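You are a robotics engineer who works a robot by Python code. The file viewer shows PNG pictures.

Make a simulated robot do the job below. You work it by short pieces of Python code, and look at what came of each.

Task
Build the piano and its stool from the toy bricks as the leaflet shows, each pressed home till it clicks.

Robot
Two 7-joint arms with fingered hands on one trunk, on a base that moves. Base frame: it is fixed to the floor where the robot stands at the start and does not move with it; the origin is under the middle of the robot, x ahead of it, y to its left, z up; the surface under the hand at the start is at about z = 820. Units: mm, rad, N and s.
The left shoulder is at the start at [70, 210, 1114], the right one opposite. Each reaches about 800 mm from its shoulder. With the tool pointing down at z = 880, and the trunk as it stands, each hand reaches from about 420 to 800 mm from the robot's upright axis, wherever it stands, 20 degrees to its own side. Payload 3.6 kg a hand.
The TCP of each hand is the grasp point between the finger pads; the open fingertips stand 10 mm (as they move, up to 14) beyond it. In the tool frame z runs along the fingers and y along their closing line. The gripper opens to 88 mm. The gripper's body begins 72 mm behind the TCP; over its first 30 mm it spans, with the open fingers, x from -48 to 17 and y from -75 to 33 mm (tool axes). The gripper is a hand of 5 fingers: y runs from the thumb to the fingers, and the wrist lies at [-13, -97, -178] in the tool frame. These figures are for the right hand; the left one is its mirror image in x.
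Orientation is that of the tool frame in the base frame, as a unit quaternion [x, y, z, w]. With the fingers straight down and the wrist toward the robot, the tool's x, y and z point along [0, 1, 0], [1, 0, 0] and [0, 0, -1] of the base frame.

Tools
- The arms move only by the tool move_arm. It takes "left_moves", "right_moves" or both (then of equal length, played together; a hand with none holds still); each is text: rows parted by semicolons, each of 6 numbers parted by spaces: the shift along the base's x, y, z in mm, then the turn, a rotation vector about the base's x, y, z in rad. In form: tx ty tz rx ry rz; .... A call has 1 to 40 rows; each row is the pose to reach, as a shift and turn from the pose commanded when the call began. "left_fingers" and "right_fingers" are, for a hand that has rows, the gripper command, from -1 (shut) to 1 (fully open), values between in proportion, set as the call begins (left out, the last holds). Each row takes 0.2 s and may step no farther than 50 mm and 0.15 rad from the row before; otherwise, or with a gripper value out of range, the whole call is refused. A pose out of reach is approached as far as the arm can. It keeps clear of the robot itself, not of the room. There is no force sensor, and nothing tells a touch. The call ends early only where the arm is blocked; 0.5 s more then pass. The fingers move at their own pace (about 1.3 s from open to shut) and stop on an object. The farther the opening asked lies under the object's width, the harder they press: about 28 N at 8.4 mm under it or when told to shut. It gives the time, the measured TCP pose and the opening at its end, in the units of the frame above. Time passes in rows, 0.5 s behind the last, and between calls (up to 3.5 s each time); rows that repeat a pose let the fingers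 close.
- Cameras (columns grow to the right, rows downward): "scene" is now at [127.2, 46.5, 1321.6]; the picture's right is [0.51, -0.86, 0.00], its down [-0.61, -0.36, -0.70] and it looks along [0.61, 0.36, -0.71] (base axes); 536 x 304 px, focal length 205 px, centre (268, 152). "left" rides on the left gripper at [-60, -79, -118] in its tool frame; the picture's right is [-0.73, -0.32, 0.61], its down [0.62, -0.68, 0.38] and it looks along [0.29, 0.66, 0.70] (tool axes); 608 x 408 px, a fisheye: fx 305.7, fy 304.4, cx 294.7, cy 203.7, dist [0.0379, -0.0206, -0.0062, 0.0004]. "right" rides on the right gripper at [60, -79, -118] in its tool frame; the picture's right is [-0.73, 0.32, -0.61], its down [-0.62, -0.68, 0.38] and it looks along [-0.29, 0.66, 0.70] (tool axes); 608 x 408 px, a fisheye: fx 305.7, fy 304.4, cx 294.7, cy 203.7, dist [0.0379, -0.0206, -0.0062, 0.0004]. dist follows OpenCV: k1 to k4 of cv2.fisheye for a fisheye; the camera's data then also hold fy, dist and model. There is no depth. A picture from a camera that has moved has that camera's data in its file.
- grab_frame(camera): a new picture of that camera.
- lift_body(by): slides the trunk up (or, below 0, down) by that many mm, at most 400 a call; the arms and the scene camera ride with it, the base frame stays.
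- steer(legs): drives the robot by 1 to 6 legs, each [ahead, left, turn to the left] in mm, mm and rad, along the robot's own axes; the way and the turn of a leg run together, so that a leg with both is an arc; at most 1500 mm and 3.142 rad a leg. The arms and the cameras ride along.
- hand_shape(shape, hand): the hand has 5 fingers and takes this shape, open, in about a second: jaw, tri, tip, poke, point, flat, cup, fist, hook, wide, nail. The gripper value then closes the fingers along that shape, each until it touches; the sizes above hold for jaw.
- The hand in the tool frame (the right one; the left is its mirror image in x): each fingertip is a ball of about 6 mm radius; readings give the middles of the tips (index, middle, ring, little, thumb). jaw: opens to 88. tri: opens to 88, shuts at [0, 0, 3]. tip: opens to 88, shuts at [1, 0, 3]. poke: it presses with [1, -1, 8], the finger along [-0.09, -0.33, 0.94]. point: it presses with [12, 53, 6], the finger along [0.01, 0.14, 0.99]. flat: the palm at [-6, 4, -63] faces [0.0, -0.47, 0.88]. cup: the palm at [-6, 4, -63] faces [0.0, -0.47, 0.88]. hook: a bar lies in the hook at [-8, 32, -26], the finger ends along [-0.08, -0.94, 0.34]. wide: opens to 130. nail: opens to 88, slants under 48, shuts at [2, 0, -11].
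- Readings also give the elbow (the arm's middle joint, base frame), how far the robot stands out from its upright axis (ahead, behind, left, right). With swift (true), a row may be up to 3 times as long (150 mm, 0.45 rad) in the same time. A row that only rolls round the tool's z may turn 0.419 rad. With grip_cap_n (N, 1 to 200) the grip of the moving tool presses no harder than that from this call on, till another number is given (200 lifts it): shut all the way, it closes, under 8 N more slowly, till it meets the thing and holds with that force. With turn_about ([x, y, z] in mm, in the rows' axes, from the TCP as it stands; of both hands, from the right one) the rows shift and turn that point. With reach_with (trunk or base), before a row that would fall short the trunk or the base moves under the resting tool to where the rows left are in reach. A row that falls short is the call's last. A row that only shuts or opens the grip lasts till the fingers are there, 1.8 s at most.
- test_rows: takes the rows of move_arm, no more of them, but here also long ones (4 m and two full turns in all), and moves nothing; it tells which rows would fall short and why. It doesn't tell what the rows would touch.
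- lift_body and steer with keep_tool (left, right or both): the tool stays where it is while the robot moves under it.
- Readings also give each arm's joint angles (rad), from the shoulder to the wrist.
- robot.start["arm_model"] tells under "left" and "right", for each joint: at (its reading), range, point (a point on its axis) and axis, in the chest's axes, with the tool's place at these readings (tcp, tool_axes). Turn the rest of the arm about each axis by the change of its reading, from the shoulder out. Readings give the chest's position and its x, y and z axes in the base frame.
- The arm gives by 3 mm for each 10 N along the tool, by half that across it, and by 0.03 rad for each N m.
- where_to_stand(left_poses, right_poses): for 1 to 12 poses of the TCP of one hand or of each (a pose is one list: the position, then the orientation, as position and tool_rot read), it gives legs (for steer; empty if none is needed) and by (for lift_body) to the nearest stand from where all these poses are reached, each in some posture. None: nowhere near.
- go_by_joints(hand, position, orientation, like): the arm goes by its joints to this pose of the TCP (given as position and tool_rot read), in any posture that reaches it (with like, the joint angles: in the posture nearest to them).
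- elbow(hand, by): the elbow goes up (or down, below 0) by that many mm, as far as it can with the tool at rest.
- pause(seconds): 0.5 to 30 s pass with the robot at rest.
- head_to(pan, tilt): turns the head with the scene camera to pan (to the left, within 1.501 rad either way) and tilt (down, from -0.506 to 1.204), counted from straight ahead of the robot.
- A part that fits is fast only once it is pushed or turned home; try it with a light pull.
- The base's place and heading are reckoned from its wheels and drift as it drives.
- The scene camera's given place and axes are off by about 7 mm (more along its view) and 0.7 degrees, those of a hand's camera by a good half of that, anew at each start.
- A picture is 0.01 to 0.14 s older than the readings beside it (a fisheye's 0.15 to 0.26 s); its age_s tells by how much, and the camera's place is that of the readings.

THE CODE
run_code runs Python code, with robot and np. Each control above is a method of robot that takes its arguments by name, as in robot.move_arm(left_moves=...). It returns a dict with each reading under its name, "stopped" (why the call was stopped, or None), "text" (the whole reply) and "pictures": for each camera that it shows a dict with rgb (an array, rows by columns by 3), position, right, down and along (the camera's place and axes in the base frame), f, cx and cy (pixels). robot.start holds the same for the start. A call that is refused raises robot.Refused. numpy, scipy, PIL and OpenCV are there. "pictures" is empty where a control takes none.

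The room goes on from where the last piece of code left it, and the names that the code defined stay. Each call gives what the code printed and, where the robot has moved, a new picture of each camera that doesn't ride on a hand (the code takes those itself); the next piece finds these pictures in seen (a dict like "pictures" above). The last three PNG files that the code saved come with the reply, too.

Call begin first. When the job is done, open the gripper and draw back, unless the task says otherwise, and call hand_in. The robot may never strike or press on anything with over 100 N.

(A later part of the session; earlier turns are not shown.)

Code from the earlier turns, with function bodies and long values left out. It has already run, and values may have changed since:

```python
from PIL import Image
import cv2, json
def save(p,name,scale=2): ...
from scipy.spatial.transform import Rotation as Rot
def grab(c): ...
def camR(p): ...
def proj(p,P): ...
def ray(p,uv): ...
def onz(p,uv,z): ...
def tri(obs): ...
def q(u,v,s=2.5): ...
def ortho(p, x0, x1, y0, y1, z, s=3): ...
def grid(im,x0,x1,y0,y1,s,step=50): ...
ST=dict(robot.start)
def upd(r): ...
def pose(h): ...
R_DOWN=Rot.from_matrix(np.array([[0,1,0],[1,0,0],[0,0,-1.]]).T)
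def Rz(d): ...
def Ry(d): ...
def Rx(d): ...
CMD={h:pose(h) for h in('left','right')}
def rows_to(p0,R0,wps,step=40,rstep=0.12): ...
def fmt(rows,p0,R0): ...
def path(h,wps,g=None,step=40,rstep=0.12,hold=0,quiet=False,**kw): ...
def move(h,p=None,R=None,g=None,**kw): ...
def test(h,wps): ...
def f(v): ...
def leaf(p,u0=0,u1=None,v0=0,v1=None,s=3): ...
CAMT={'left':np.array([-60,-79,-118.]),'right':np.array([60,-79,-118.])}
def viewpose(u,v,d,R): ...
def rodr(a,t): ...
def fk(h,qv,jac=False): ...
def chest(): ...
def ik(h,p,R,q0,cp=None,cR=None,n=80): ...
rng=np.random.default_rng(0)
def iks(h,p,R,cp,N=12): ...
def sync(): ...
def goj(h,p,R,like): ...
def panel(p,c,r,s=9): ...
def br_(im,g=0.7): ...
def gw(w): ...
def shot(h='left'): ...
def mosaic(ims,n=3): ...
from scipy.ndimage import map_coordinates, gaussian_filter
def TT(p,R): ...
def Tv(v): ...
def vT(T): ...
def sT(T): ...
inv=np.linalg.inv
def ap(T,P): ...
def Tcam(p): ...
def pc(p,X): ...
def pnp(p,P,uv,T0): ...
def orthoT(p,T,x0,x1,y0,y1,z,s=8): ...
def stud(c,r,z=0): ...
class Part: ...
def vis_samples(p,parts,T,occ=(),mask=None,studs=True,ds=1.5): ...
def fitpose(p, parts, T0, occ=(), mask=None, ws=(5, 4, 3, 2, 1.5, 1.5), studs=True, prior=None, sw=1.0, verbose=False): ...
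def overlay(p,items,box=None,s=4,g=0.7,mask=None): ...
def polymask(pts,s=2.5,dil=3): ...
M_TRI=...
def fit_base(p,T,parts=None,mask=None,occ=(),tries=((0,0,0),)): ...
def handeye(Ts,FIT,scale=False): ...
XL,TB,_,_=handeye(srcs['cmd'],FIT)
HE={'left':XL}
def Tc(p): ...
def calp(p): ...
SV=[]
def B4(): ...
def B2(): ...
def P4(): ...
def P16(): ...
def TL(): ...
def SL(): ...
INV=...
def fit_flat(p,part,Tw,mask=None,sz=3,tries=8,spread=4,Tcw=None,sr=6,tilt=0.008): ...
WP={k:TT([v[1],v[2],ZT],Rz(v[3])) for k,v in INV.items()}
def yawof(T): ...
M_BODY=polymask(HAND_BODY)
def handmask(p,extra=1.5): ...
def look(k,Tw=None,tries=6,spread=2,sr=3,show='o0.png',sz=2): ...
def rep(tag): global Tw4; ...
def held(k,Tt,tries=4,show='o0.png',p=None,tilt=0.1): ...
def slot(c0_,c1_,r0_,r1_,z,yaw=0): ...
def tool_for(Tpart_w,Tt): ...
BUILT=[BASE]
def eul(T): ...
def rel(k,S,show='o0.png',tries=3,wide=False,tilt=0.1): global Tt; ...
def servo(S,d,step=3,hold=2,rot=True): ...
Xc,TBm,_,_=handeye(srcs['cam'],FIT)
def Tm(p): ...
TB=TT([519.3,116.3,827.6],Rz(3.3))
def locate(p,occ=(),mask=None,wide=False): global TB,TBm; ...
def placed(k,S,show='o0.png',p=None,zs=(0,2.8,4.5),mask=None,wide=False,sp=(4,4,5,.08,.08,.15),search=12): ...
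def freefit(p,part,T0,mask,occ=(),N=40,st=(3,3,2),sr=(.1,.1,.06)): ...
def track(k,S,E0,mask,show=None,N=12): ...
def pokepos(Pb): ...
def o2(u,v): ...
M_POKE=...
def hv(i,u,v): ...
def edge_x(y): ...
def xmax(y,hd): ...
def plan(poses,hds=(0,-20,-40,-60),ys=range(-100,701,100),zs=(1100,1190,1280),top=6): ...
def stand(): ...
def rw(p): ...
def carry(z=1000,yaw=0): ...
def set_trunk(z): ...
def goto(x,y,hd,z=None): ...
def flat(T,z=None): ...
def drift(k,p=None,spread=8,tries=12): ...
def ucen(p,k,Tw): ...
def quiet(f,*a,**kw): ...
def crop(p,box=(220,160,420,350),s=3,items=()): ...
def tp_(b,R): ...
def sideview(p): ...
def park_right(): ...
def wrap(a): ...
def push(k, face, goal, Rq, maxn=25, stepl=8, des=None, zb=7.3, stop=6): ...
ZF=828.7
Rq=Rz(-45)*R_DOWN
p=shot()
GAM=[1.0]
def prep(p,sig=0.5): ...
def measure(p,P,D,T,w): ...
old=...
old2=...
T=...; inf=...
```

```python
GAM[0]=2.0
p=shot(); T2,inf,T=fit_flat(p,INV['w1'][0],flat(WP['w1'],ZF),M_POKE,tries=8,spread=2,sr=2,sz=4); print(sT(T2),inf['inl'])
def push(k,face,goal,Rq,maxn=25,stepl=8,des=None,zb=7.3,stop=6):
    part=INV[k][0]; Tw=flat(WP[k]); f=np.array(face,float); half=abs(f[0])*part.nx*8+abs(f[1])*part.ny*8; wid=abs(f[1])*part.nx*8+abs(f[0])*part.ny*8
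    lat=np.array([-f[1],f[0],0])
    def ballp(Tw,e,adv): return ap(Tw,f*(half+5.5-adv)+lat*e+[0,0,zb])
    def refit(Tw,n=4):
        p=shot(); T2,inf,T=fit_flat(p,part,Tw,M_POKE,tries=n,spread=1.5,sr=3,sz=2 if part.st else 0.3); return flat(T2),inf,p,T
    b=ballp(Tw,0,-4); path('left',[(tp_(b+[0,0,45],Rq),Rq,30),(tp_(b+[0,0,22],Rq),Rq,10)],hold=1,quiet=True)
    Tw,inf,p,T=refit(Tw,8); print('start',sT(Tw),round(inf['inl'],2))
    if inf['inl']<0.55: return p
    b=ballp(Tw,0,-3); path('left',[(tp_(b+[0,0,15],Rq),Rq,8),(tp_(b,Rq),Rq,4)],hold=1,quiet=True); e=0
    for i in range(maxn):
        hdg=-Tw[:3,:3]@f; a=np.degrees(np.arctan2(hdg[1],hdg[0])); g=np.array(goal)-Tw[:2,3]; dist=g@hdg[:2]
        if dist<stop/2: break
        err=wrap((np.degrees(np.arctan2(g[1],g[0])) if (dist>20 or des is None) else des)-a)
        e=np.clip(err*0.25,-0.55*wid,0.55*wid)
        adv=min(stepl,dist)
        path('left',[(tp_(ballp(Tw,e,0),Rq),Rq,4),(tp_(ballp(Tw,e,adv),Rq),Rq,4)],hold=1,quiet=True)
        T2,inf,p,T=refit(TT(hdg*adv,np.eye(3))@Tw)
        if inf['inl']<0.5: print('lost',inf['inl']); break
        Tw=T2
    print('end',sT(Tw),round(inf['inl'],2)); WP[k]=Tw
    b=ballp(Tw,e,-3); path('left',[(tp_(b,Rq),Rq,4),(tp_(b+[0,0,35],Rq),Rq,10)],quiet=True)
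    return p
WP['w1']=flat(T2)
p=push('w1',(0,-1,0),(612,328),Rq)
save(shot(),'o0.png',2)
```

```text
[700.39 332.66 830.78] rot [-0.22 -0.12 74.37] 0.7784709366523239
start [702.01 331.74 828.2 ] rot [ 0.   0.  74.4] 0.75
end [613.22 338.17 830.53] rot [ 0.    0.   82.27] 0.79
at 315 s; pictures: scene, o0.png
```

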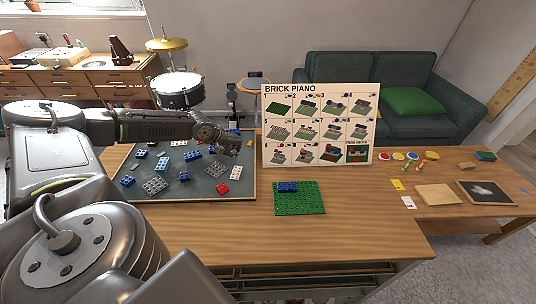

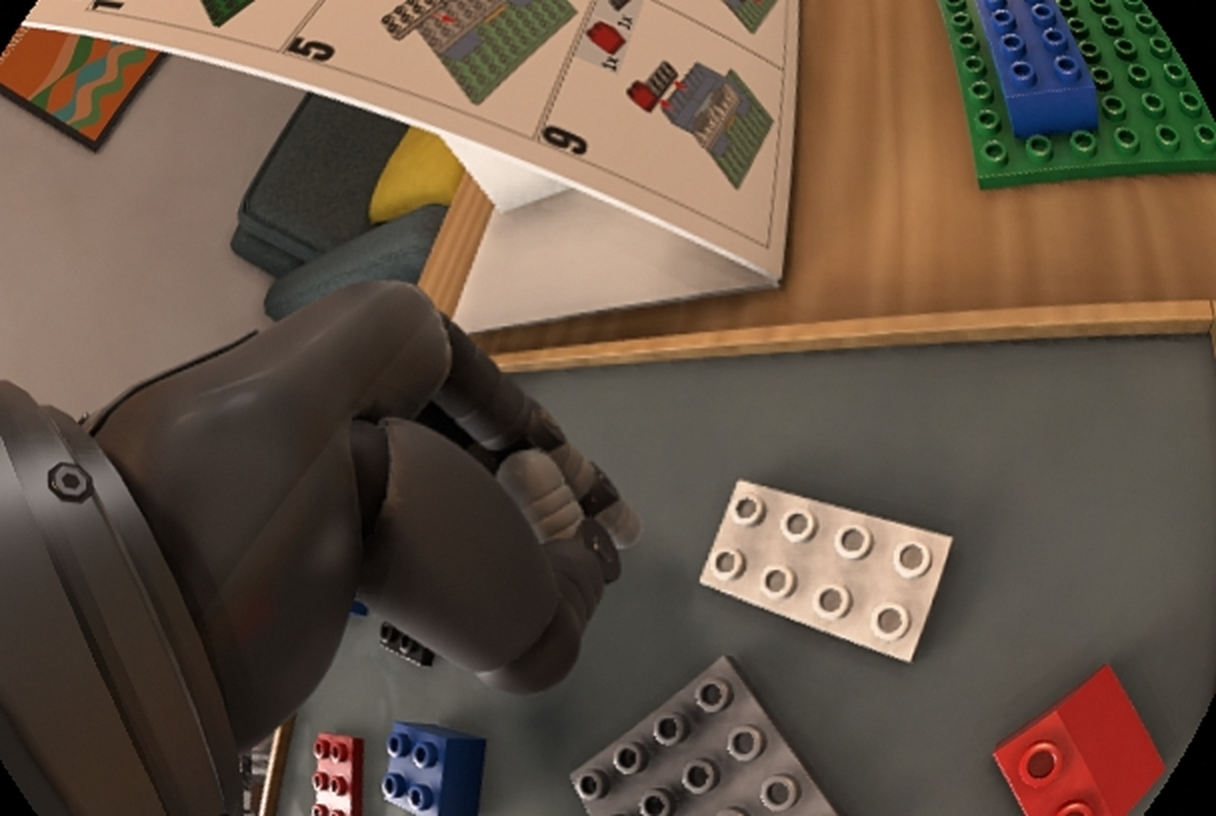

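```python
WP['or'][2,3]=829
print(WP['or'][:3,1])
p=push('or',(0,-1,0),(728,324),Rq,stepl=7,des=155)
upd(robot.hand_shape(shape='nail',hand='left')); move('left',g=gw(42),hold=6,quiet=True); print(ST['left_fingertips'])
save(shot(),'o0.png',2)
```

```text
[-0.96  0.28  0.  ]
start [776.3  302.68 828.91] rot [ 0.    0.   73.53] 0.69
end [726.35 319.61 828.79] rot [ 0.    0.   67.18] 0.73
[[-1.3, 27.1, -9.6], [7.4, -2.8, -39.9], [20.7, -6.3, -46.5], [31.7, -6.6, -52.3], [0.0, -27.0, -10.9]]
at 332 s; pictures: scene, o0.png
```

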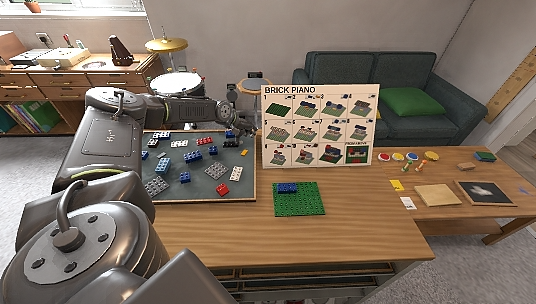

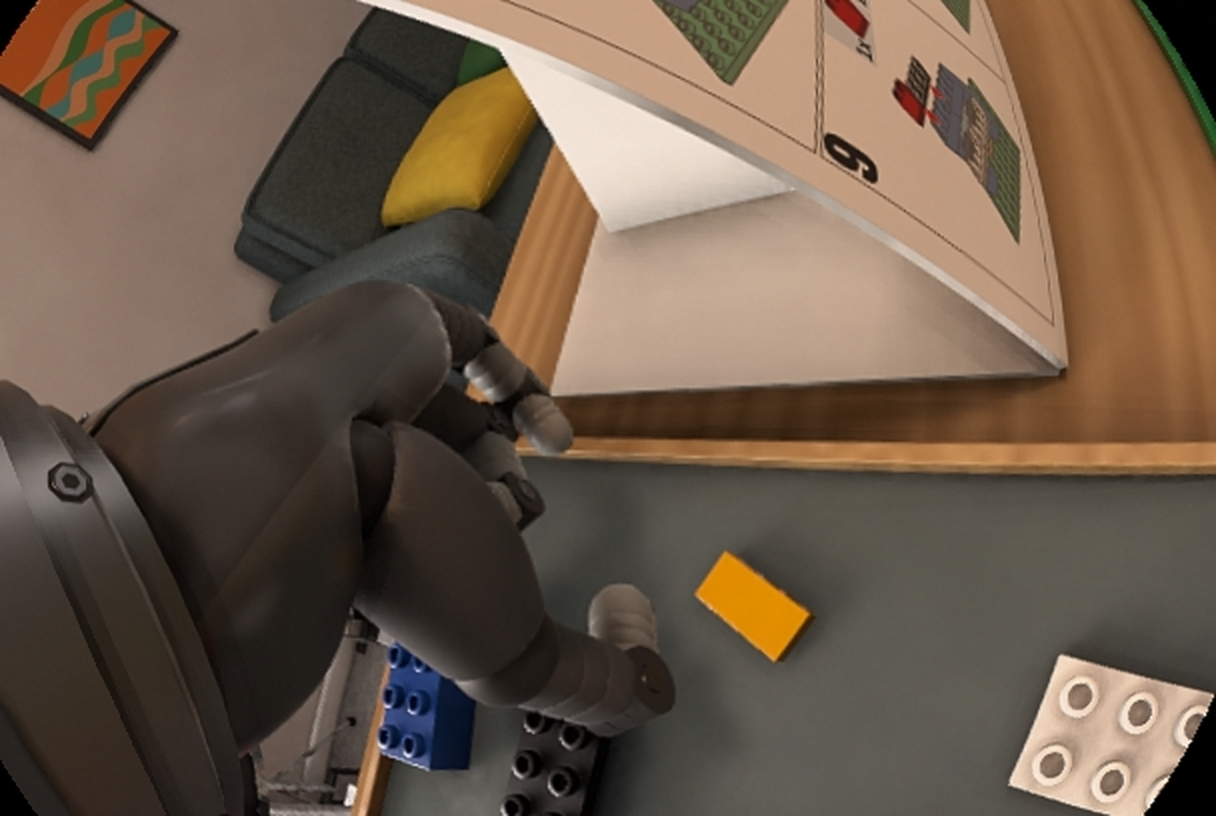

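```python
def shot(h='left'):
    r=robot.grab_frame(camera=h); p=dict(r['pictures'][h]); 
    if h in('left','right'):
        p['tp'],p['tR']=pose(h); p['cmd']=CMD[h]; p['tips']=np.array(ST[h+'_fingertips']); p['h']=h; p['shape']=ST[h+'_shape']
    return p
def handmask(p,extra=1.5):
    if p.get('shape')=='poke': return M_POKE
    m=M_BODY.copy(); tips=p['tips']; Xi=inv(HE['left'])
    def caps(a,b,ra,rb):
        for t in np.linspace(0,1,12):
            c=ap(Xi,a+(b-a)*t); r=(ra+(rb-ra)*t+extra)/np.linalg.norm(c)*308
            u=pc(p,c); cv2.circle(m,(int(round(u[0])),int(round(u[1]))),int(round(r)),1,-1)
    nail=p.get('shape')=='nail' and tips[0][2]<-5
    for i in(0,1,2):
        t=tips[i]
        if t[2]<-25: continue
        if nail: j1=t+np.array([0,17,-7]); j2=j1+np.array([-2,5,-22])
        else: j1=t+np.array([0,9,-14]); j2=np.array([t[0]*1.3,25+0.55*t[1],-42])
        caps(t,j1,6,7); caps(j1,j2,7,9)
    t=tips[4]
    if nail: j1=t+np.array([0,-17,-7]); j2=np.array([2,-22+0.55*t[1],-50]); caps(t+[0,3,0],j1,7,8)
    else: j1=t+np.array([0,-5,-16]); j2=np.array([2,-16+0.55*t[1],-50]); caps(t,j1,6.5,8)
    caps(j1,j2,8,12)
    return m
k='or'; Tw=WP[k]; R_=Rz(yawof(Tw)-90)*R_DOWN
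NB=np.array([-0.7,1.0,0])
g0=Tw[:3,3]-R_.apply(NB)
path('left',[(g0+[0,0,35],R_,15),(g0+[0,0,10],R_,8)],hold=2,quiet=True)
Tw,inf,p=look(k,Tw,tries=5,spread=1.5,sr=1,sz=0.3); print(p['tips'][[0,4]]); print('in tool',sT(inv(TT(*CMD['left']))@Tw))
R_=Rz(yawof(Tw)-90)*R_DOWN; g0=Tw[:3,3]-R_.apply(NB)
for h in(2,-1,-2.5,-4,-5.5):
    move('left',g0+[0,0,h],R_,step=2.5,hold=1,quiet=True)
    T2,inf,p=quiet(look,k,Tw,tries=2,spread=1,sr=1,sz=1,show='o1.png')
    print(h,'meas z %.1f'%pose('left')[0][2],'uv',ucen(p,k,T2),'exp',ucen(p,k,Tw),(inv(TT(*CMD['left']))@T2)[:3,3],round(inf['inl'],2),p['tips'][[0,4]].tolist())
```

```text
or [726.6  320.64 828.76] rot [ 0.06  0.14 67.23] 77 0.99 0.18 [0.16 0.24 0.29]
[[ -1.3  27.1  -9.6]
 [  0.  -27.  -10.9]]
in tool [ 0.35  0.83 10.03] rot [-179.94   -0.14   -0.05]
2 meas z 830.3 uv [305.   265.21] exp [304.23 261.99] [-0.03 -0.34  2.73] 0.96 [[-1.3, 27.1, -9.6], [0.0, -27.0, -10.9]]
-1 meas z 825.7 uv [301.53 262.69] exp [300.65 260.54] [-0.49 -0.05 -0.6 ] 0.97 [[-1.3, 27.1, -9.6], [0.0, -27.0, -10.9]]
-2.5 meas z 824.1 uv [298.12 259.88] exp [298.82 259.8 ] [-0.36  1.17 -2.55] 0.98 [[-1.3, 27.1, -9.6], [0.0, -27.0, -10.9]]
-4 meas z 824.4 uv [296.88 260.82] exp [296.96 259.04] [-0.01  0.56 -3.46] 0.97 [[-1.3, 27.1, -9.6], [0.0, -27.0, -10.9]]
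-5.5 meas z 823.1 uv [296.97 260.31] exp [295.07 258.27] [-0.64  0.16 -4.37] 0.96 [[-1.1, 27.1, -10.9], [0.0, -27.0, -10.9]]
at 338 s; pictures: scene, o0.png, o1.png
```

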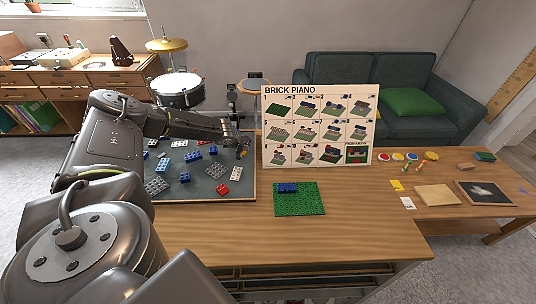

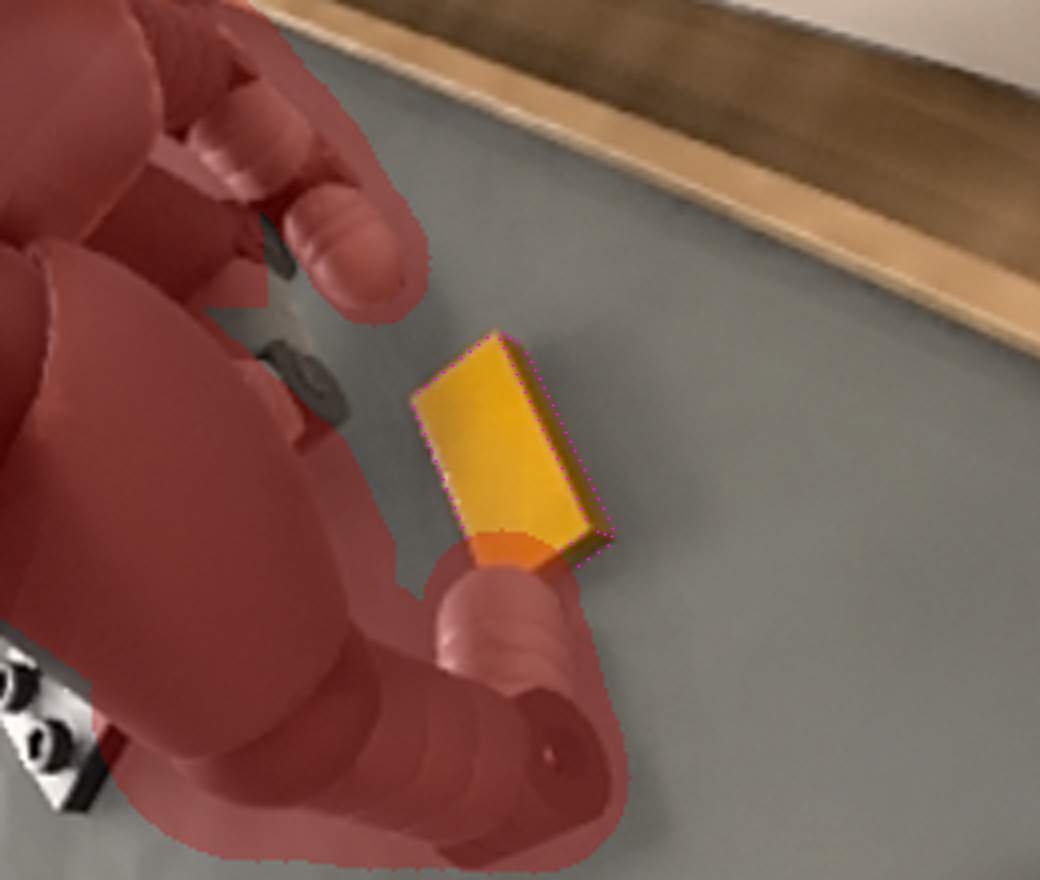

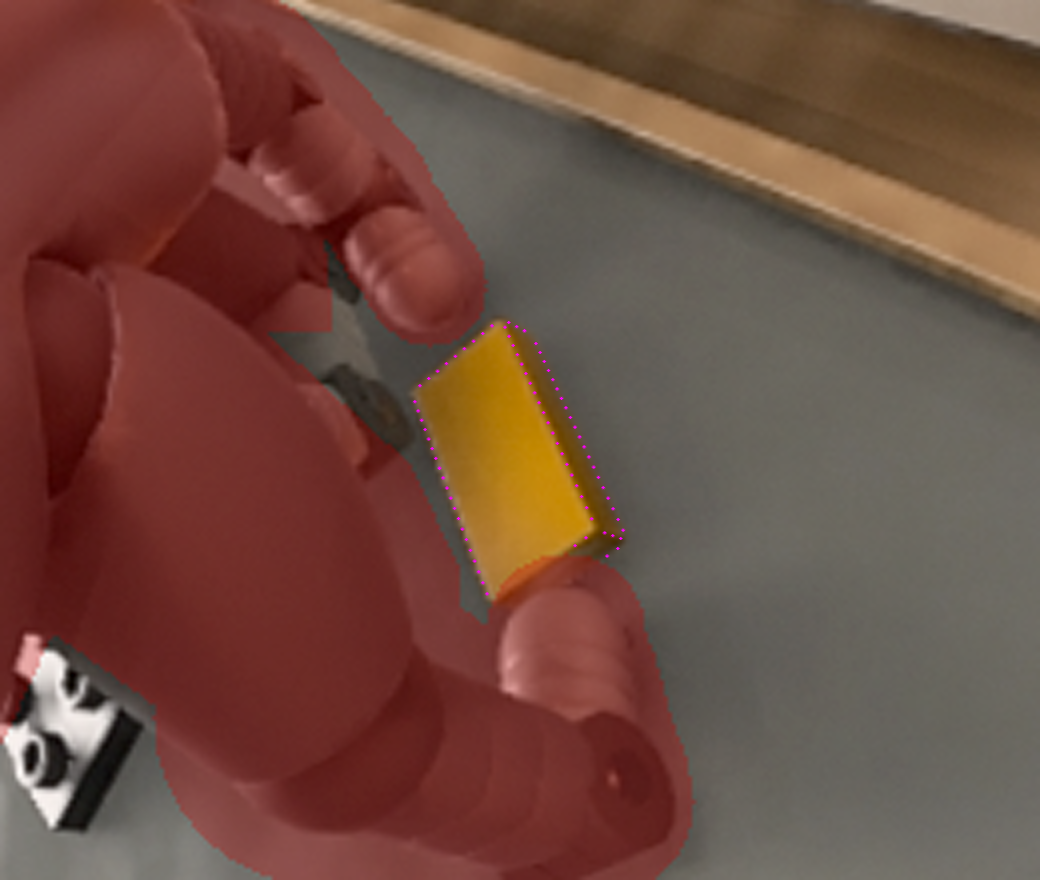

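```python
ims=[]
def snap(tag=''):
    p=shot(); ims.append(crop(p)); print(tag,ST['clock'],ST['left_grip_width'],p['tips'][[0,1,4]].tolist(),'z',pose('left')[0][2]); return p
move('left',g=-1,hold=0,quiet=True,grip_cap_n=5); snap('shut')
move('left',g0+[0,0,10],step=8,hold=1,quiet=True); snap('lift')
upd(robot.pause(seconds=2)); p=snap('wait')
Image.fromarray(mosaic(ims,3)).save('o1.png')
```

```text
shut 339.2 30.4 [[-1.0, 20.1, -11.5], [7.4, -2.8, -39.9], [-0.5, -21.5, -12.5]] z 823.6
lift 340.4 21.1 [[-3.5, 12.9, -10.1], [7.3, -2.7, -44.2], [-1.3, -24.0, -9.9]] z 836.5
wait 342.4 21.5 [[-3.5, 12.9, -10.1], [7.6, -2.1, -48.0], [-1.3, -24.0, -9.9]] z 836.4
at 342 s; pictures: scene, o1.png
```

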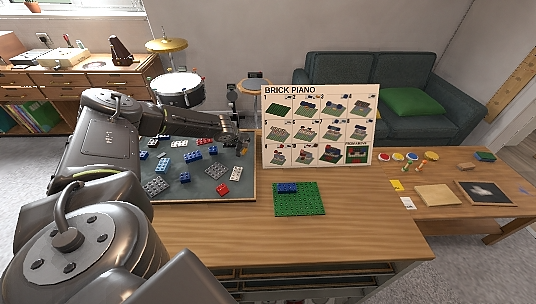

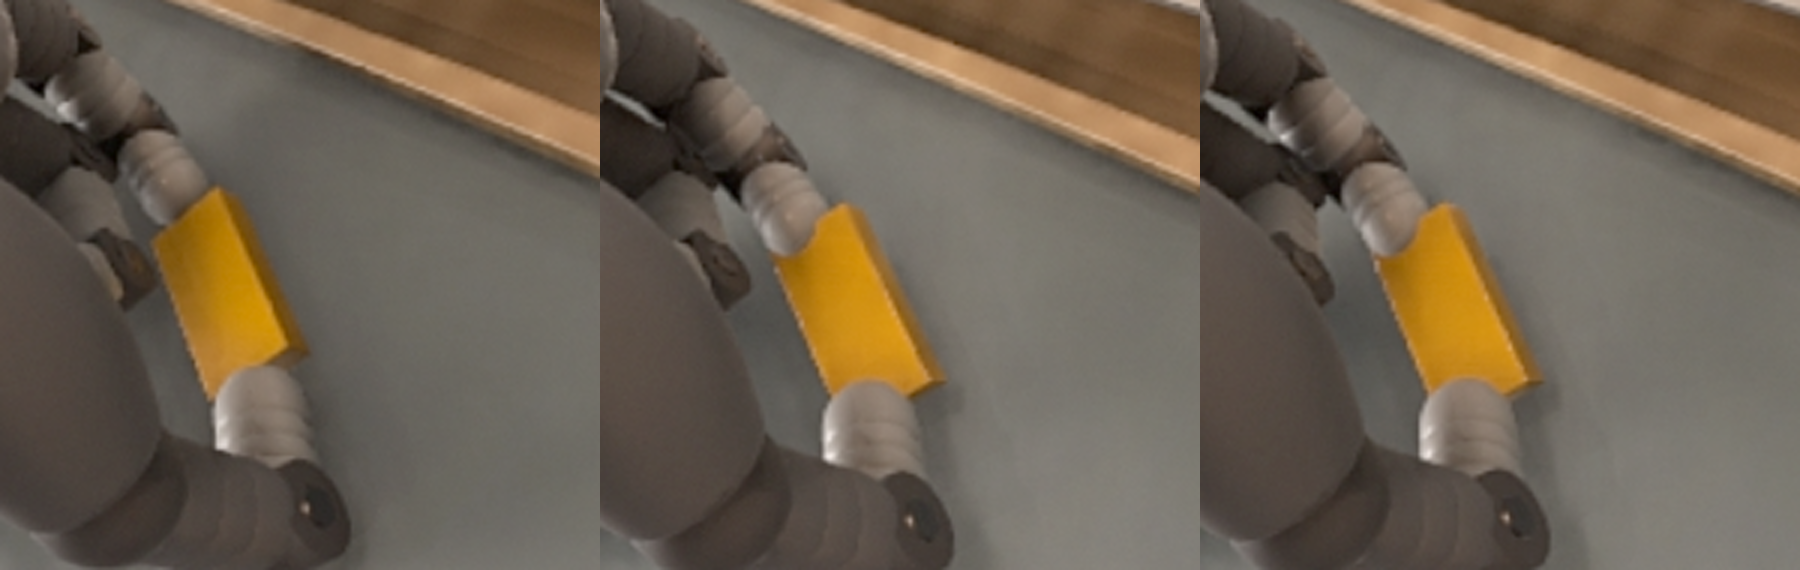

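```python
move('left',g0+[0,0,50],step=10,hold=2,quiet=True)
Tt=TT([-2,-4,-2.5],R_DOWN.inv()*Rz(90))
print(sT(Tt))
for i in range(2): Tt,inf,p=held(k,Tt,tries=12,tilt=0.2)
print(p['tips'][[0,4]])
Image.fromarray(crop(p,(250,190,360,320),8,[(pc(p,ap(inv(XL)@Tt,inf['P'])),(255,0,255))])).save('o0.png')
```

```text
[-2.  -4.  -2.5] rot [180.   0.   0.]
held [-2.05 -2.13 -1.73] rot [170.18   3.03   4.35] 65 0.87 0.17 [0.6  0.78 1.36 2.93 1.54 1.12] 20.8
held [-3.68 -5.12 -6.92] rot [174.46  22.29   0.69] 67 0.88 0.18 [0.11 0.79 1.29 2.91 1.34 0.44] 20.8
[[ -3.2  13.4  -9. ]
 [ -1.2 -24.1 -11. ]]
at 344 s; pictures: scene, o0.png
```

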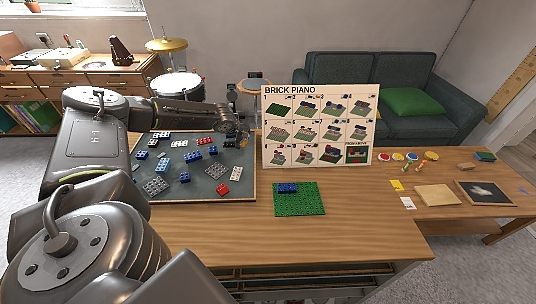

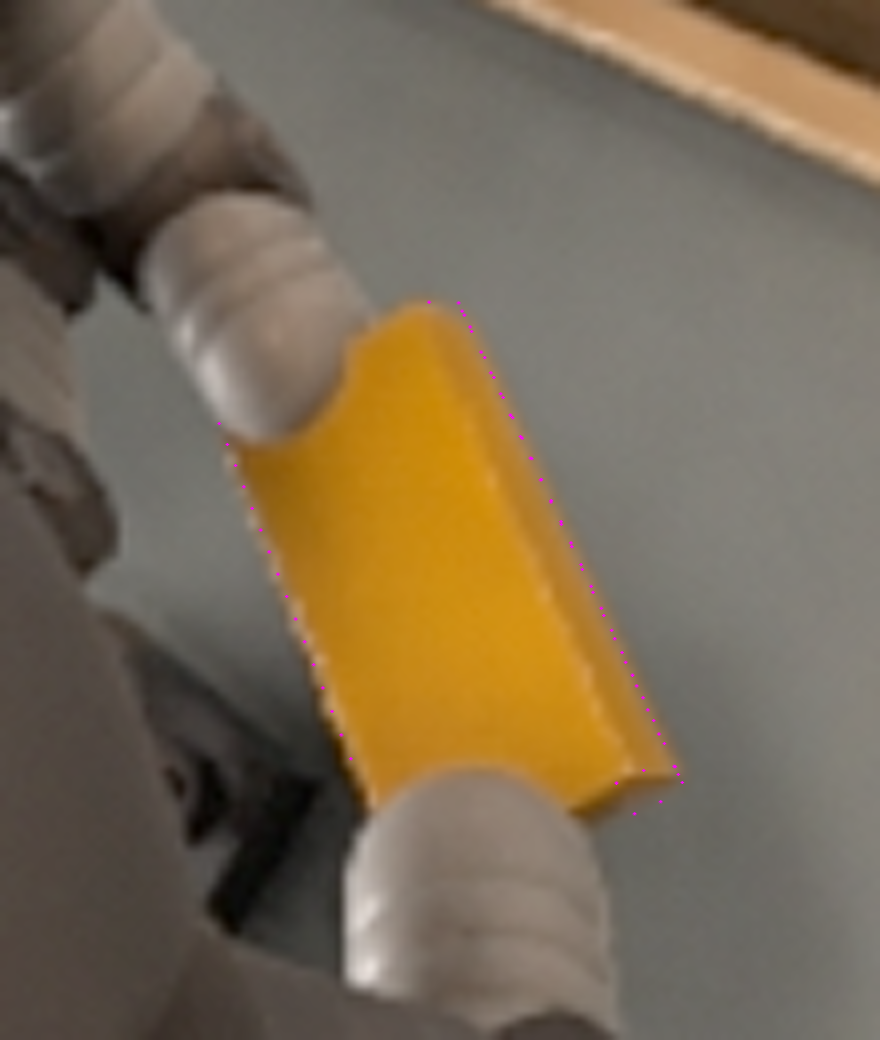

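```python
Tt=TT([-2.05,-2.13,-1.73],Rot.from_euler('xyz',[170.18,3.03,4.35],degrees=True))
path('left',[((700,340,930),None,20),(rw([460,260,960]),Rz(stand()[2])*R_DOWN,30)],quiet=True)
goto(0,40,0,1260)
move('left',(520,150,900),R_DOWN,step=25,hold=2,quiet=True)
p=shot(); save(p,'o0.png',2)
T,inf=locate(p,wide=True); print(sT(TB),inf['inl'])
```

```text
stand [-3.9 37.  -0.7] [-1.8, 35.9, 1258.5] left [ 456.9  291.1 1028.6] [1.792, 1.286, -2.011, 2.292, 0.846, -1.066, 1.23]
[520.68 120.51 829.04] rot [ 0.22 -0.03  4.24] 0.7313136574932924
at 356 s; pictures: scene, o0.png
```

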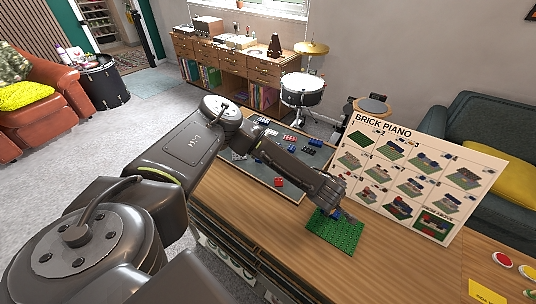

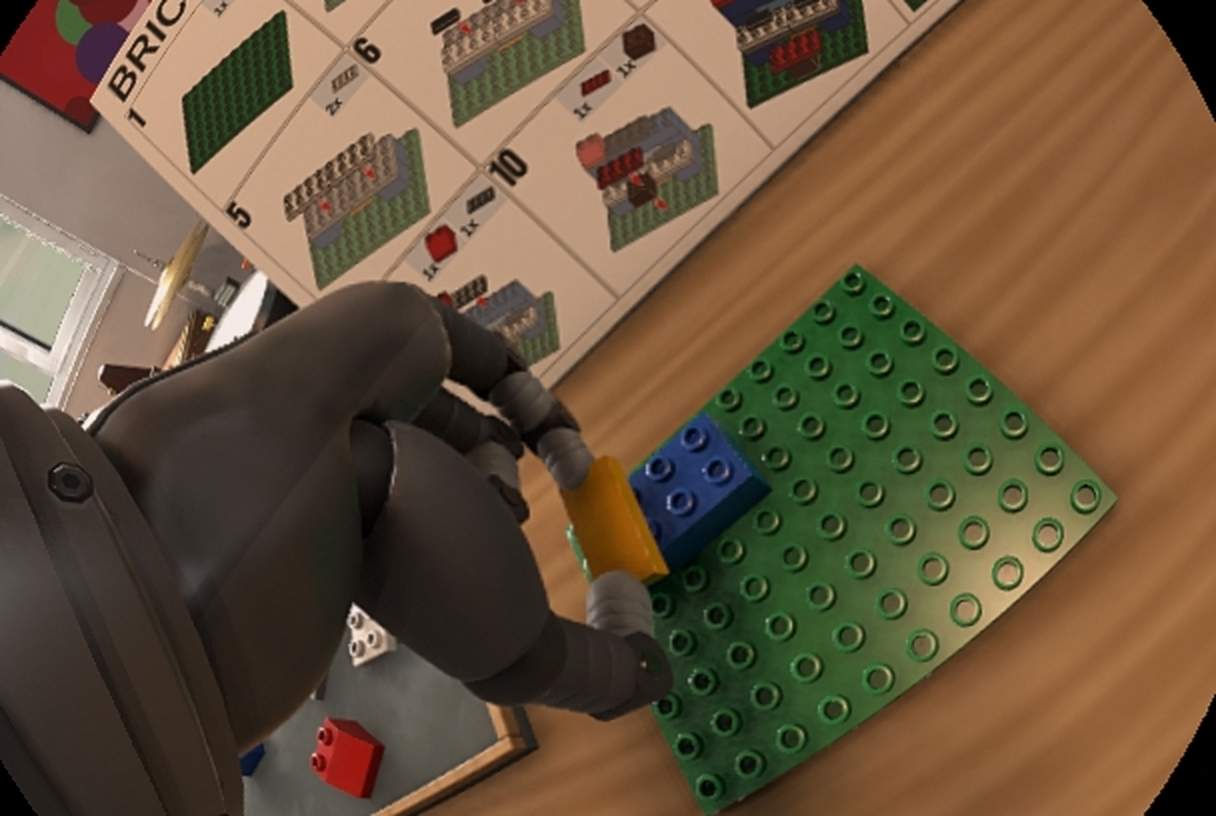

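```python
upd(robot.head_to(pan=0.2,tilt=0.85))
upd(robot.hand_shape(shape='fist',hand='right'))
S=slot(4,5,4,4,0,180)
Tt0=TT([-2,-3,-2.5],R_DOWN.inv()*Rz(90))
def slotyaw(S,Tt,yaw):
    # pick the symmetric slot orientation that gives a tool yaw nearest to yaw
    best=None
    for a in(0,180):
        S2=S@TT([0,0,0],Rz(a)); P_,R_=tool_for(TB@S2,Tt); y=wrap(yawof(TT([0,0,0],R_*R_DOWN.inv()))-yaw)
        if best is None or abs(y)<best[0]: best=(abs(y),S2)
    return best[1]
S=slotyaw(S,Tt0,-87)
P_,R_=tool_for(TB@TT([-3,0,40],np.eye(3))@S,Tt0); print(P_,test('left',[(P_,R_),(P_-[0,0,36],R_)]).split('\n')[0])
move('left',P_,R_,step=20,hold=1)
tg=ap(TB,S[:3,3]); Pr=tg+[0,-165,25]; Rr=Rz(10)*R_DOWN
print(test('right',[(Pr+[-30,-60,60],Rr),(Pr,Rr)]).split('\n')[0])
path('right',[(Pr+[-30,-60,60],Rr),(Pr,Rr,20)],hold=2); print(ST['right_joint angles'])
pr=shot('right'); p=shot()
Image.fromarray(mosaic([cv2.resize(br_(x['rgb']),None,fx=1.5,fy=1.5,interpolation=cv2.INTER_CUBIC) for x in(p,pr)],2)).save('o0.png')
```

```text
[527.88 117.89 866.53] every row is in reach
left at [527.2 117.4 866.7] err [-0.68 -0.49  0.17] roterr(deg) [-0.23  0.12 -0.11] w 20.9
every row is in reach
right at [529.6 -44.1 855.2] err [ 0.94 -0.2   1.15] roterr(deg) [0.07 0.09 0.23] w 0.0
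[0.929, 0.564, -1.445, 1.67, 0.421, -1.058, 1.133]
at 367 s; pictures: scene, o0.png
```

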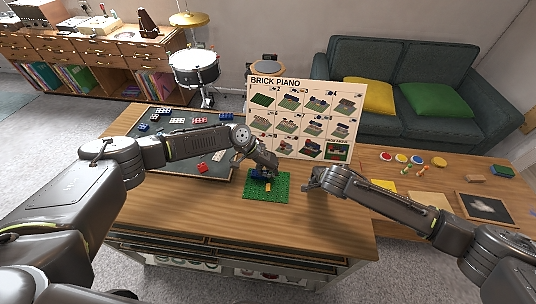

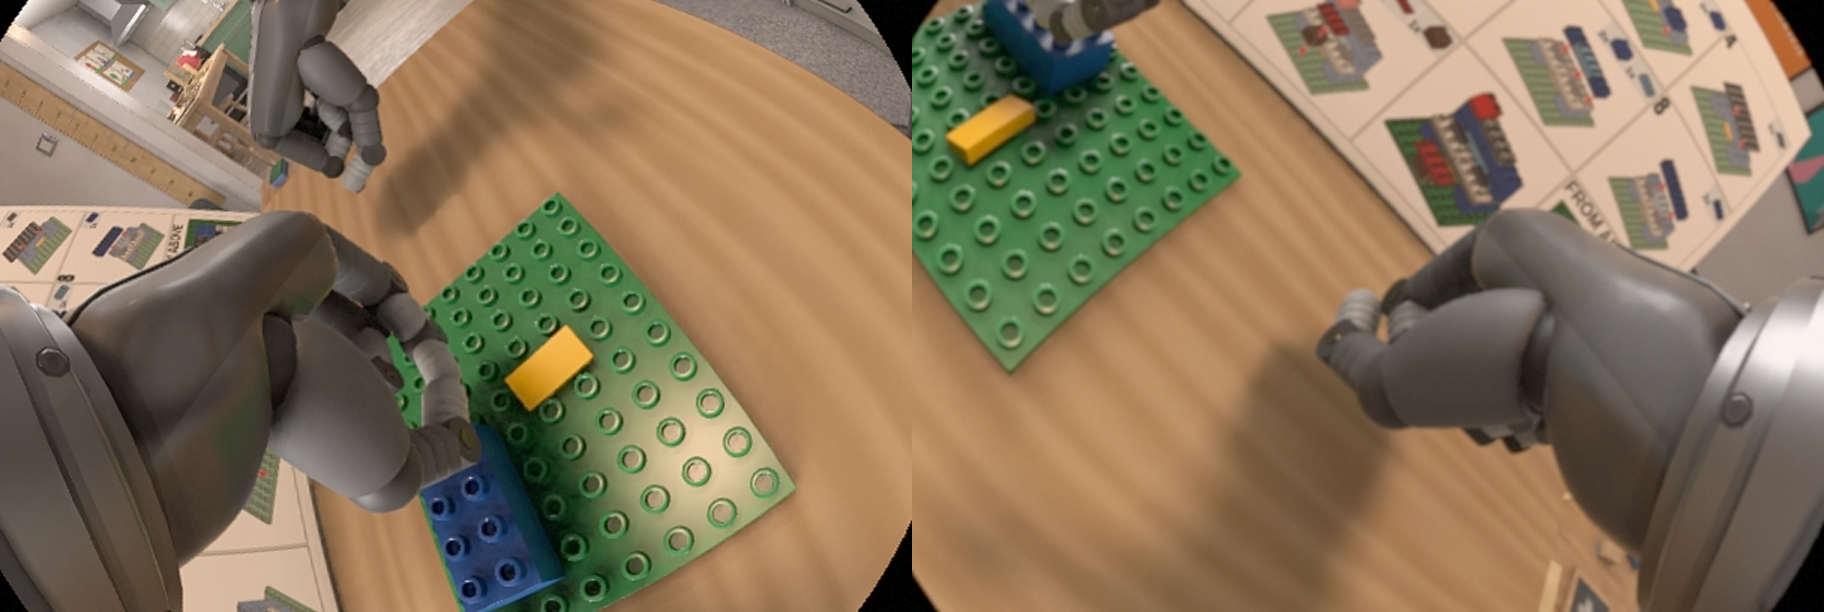

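```python
def mirror_mask(m): return np.roll(m[:,::-1],-18,1)
M_RFIST=polymask([((u-912)/1.5*2.5,v/1.5*2.5) for u,v in[(1310,345),(1345,285),(1400,280),(1500,205),(1560,205),(1740,290),(1824,270),(1824,612),(1600,612),(1540,455),(1480,445),(1380,428)]])
XR0=TT([60,-79,-118],np.array([[-0.73,0.32,-0.61],[-0.62,-0.68,0.38],[-0.29,0.66,0.70]]).T)
u_,s_,vt_=np.linalg.svd(XR0[:3,:3]); XR0[:3,:3]=u_@vt_
HE['right']=XR0
TBr=[None]
def locate_r(pr,occ=(),mask=None,N=14):
    m=M_RFIST if mask is None else mask
    T0=inv(Tc(pr))@(TB if TBr[0] is None else TBr[0]@TB); best=None
    for i in range(N):
        T=T0@Tv(np.r_[rng.normal(0,2.5,2),rng.normal(0,1.5),0,0,0]*(i>0))
        if i>0: T,inf=fitpose(pr,BUILT,T,mask=m,occ=occ,studs=False,ws=(14,10,7,5,3),prior=(T0,[5,5,3,.005,.005,.02]))
        T,inf=fitpose(pr,BUILT,T,mask=m,occ=occ,ws=(5,4,3,2,2),prior=(T0,[5,5,5,.015,.015,.02]))
        if best is None or inf['inl']>best[1]['inl']: best=(T,inf)
        if inf['inl']>0.5: break
    T,inf=best
    if inf['inl']>0.4: TBr[0]=Tc(pr)@T@inv(TB)
    return T,inf
Tb,infb=locate(p); Tbr,infr=locate_r(pr); print(infb['inl'],infr['inl'],sT(Tc(pr)@Tbr),sT(TB))
def fitmulti(views,part,E0,ws=(5,4,3,2,1.5,1.5),sig=(4,4,4,.2,.2,.2),studs=True,occ=(),Ep=None):
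    # views: (p,Tb,mask,weight); E in base-plate frame
    E=E0.copy(); Ep=E0 if Ep is None else Ep
    for w in ws:
        M=[]
        for p,Tb,m,vw in views:
            P,D,K=vis_samples(p,[part],Tb@E,[o.at(Tb@o.T) for o in occ],m,studs,ds=1.0)
            if len(P)<3: continue
            e,n,wt,off=measure(p,P,D,Tb@E,max(w,2 if vw<1 else 0)); M.append((p,Tb,P,e,n,wt,vw))
        c=max(0.35,w/5)
        for it in range(4):
            A=np.diag(1/np.array(sig,float)**2); b=A@vT(inv(Ep)@E); out=[]
            for p,Tb,P,e,n,wt,vw in M:
                T=Tb@E; r=((pc(p,ap(T,P))-e)*n).sum(1); W=vw*wt/(1+(r/c)**2)
                J=np.stack([((pc(p,ap(T@Tv(np.eye(6)[k]*d),P))-e)*n).sum(1)/d-r/d for k,d in enumerate([1e-2]*3+[1e-4]*3)],1)
                A=A+J.T@(J*W[:,None]); b=b+J.T@(W*r); out.append(dict(P=P,r=r,inl=float((wt*(np.abs(r)<0.7)).sum()/len(P)),n=len(P),p=p,Tb=Tb))
            E=E@Tv(-np.linalg.solve(A,b))
    return E,dict(v=out,inl=sum(o['inl']*o['n'] for o in out)/sum(o['n'] for o in out),sd=np.sqrt(np.diag(inv(A)))*[1,1,1,57.3,57.3,57.3])
def showmulti(E,inf,name='o0.png',hw=70,s=6):
    ims=[]
    for o in inf['v']:
        uv=pc(o['p'],ap(o['Tb']@E,o['P'])); c=np.clip(pc(o['p'],ap(o['Tb']@E,[0,0,3])),[hw,hw],[608-hw,408-hw]).astype(int)
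        ims.append(overlay(o['p'],[(uv,(255,0,255))],(c[0]-hw,c[1]-hw,c[0]+hw,c[1]+hw),s))
    Image.fromarray(mosaic(ims,len(ims))).save(name)
cs=ap(inv(TB),onz(calp(p),np.array([[506,380],[566,326],[593,357],[529,410]])/1.5,TB[2,3]+10.9)); print(cs)
d=cs[1]+cs[2]-cs[0]-cs[3]; E0=TT(np.r_[cs.mean(0)[:2],4.5],Rz(np.degrees(np.arctan2(d[1],d[0]))+90))
E,inf=fitmulti([(p,Tb,handmask(p),1),(pr,Tbr,M_RFIST,0.6)],INV['or'][0],E0); print(sT(E),inf['inl'],inf['sd']); showmulti(E,inf)
```

```text
0.7008004435118211 0.66048510421498 [519.35 119.34 827.98] rot [ 0.09 -0.36  3.84] [519.91 117.07 828.34] rot [ 0.25 -0.19  4.14]
[[ -0.38  -9.72  10.94]
 [-31.06 -12.51  11.06]
 [-32.9    4.36  10.99]
 [ -2.89   6.27  10.88]]
[-15.86  -5.26   3.25] rot [  0.71 -11.12 -84.73] 0.5871592164039612 [0.18 0.14 0.16 0.81 1.38 0.43]
at 367 s; pictures: o0.png
```

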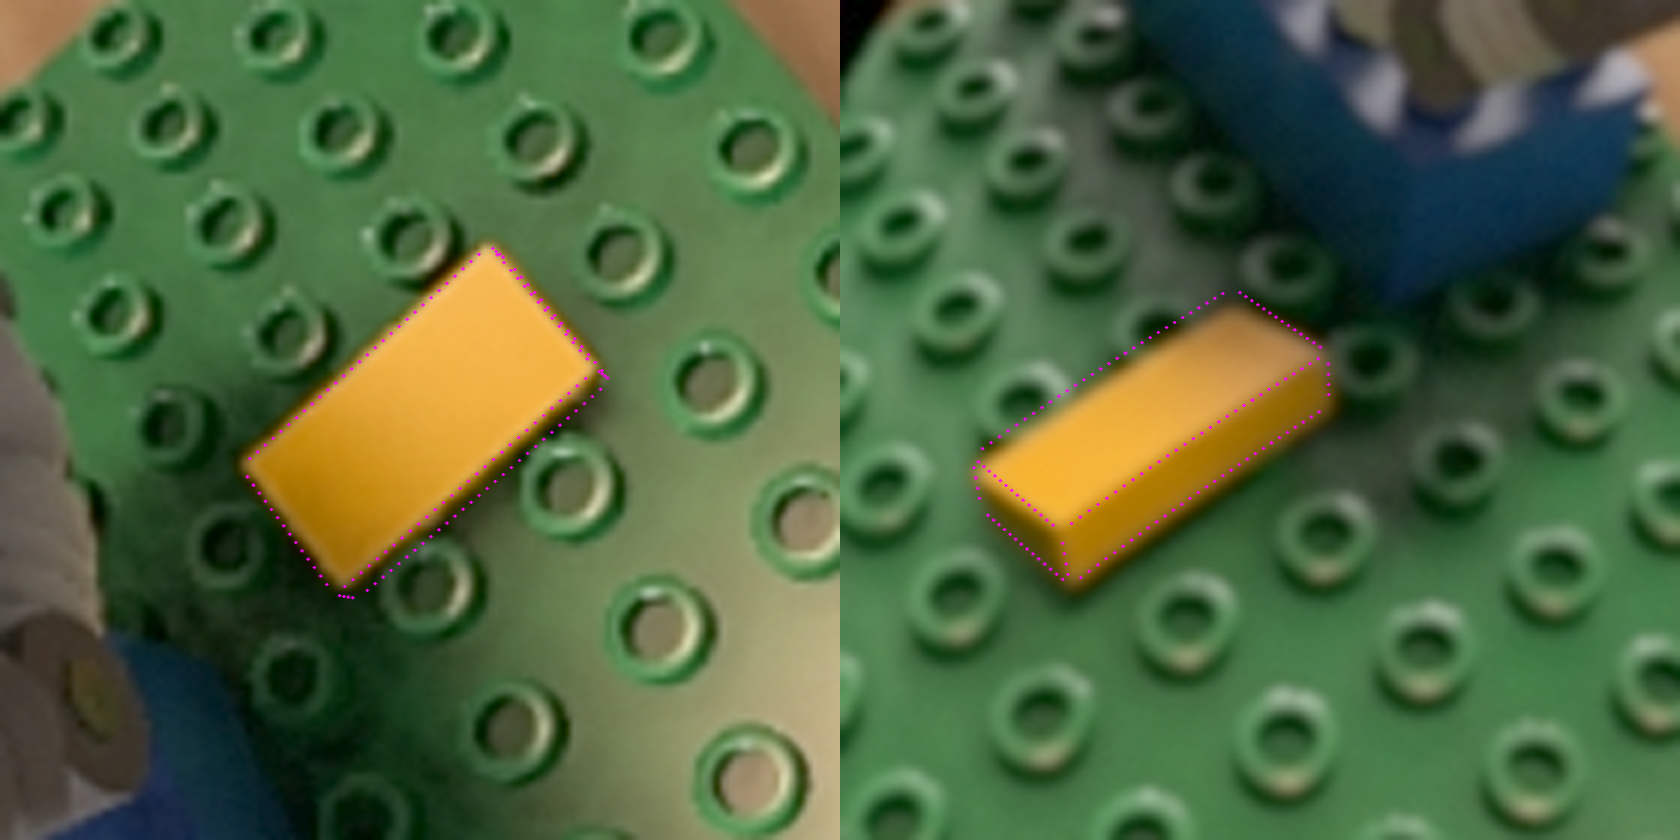

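```python
def multistart(views,part,E0,N=20,st=(1.5,1.5,1.5),sr=(.1,.15,.05),good=0.85,occ=(),sig=(4,4,4,.2,.2,.2)):
    best=None
    for i in range(N):
        E1=E0@Tv(np.r_[rng.normal(0,1,3)*st,rng.normal(0,1,3)*sr]*(i>0))
        try: E,inf=fitmulti(views,part,E1,occ=occ,sig=sig,Ep=E0)
        except Exception as e: continue
        if best is None or inf['inl']>best[1]['inl']: best=(E,inf)
        if inf['inl']>good: break
    return best
E,inf=multistart([(p,Tb,handmask(p),1),(pr,Tbr,M_RFIST,0.6)],INV['or'][0],E,N=40,sig=(4,4,4,.4,.4,.2)); print(sT(E),inf['inl'],inf['sd']); showmulti(E,inf)
```

```text
[-16.07  -6.83   2.96] rot [ -0.45 -20.59 -85.03] 0.6255180537700653 [0.13 0.15 0.12 0.61 0.84 0.53]
at 367 s; pictures: o0.png
```

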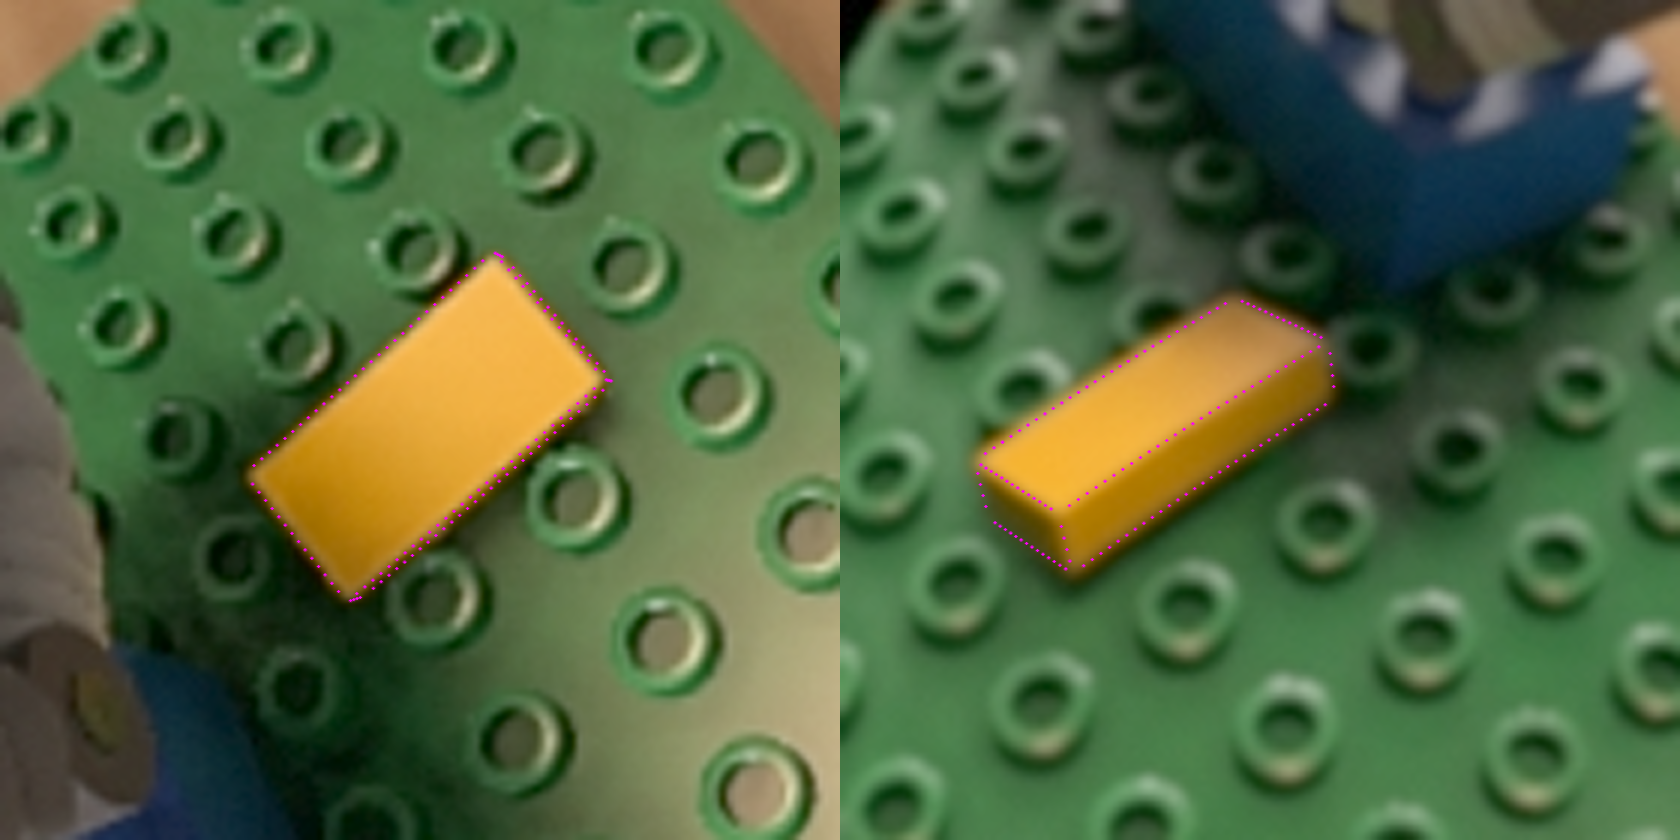

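```python
Et=E.copy()
def observer(tgb,yaw,off,step=25):
    Rr=Rz(yaw)*R_DOWN; Pr=ap(TB,tgb)+np.array(off)-Rr.apply(CAMT['right'])
    t=test('right',[(Pr,Rr)]).split('\n')[0]
    if 'every' not in t: print(t); return
    move('right',Pr,Rr,step=step,hold=1,quiet=True); print('right at',Pr)
observer([-16,-7,5],45,[-25,-165,145])
move('left',CMD['left'][0]+[0,0,15],g=gw(42),hold=3,quiet=True)
R_=Rz(yawof(TB)-3)*R_DOWN
cen=ap(TB@Et,[0,0,3.2]); g0=np.r_[cen[:2],TB[2,3]+4.5]-R_.apply(NB)
move('left',g0+[0,0,45],R_,hold=1,quiet=True); move('left',g0+[0,0,12],R_,step=8,hold=2,quiet=True)
def both(occE=None,k=None):
    p=shot(); pr=shot('right'); oc=lambda pp,T: [] if occE is None else [INV[k][0].at(T@occE)]
    Tb,infb=locate(p,occ=oc(p,inv(Tm(p))@TBm))
    Tbr,infr=locate_r(pr,occ=oc(pr,inv(Tc(pr))@TBr[0]@TB))
    return [(p,Tb,handmask(p,0.3),1),(pr,Tbr,M_RFIST,0.6)],(round(infb['inl'],2),round(infr['inl'],2))
V,q_=both(Et,k); print(q_)
Et,inf=multistart(V,INV[k][0],Et,N=3,sig=(3,3,3,.1,.1,.1)); print(sT(Et),inf['inl']); showmulti(Et,inf,hw=100,s=4)
```

```text
right at [577.73 -42.65 860.26]
(0.81, 0.65)
[-15.91  -6.01   2.16] rot [ -1.11 -20.22 -84.34] 0.8664615100080316
at 376 s; pictures: scene, o0.png
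```

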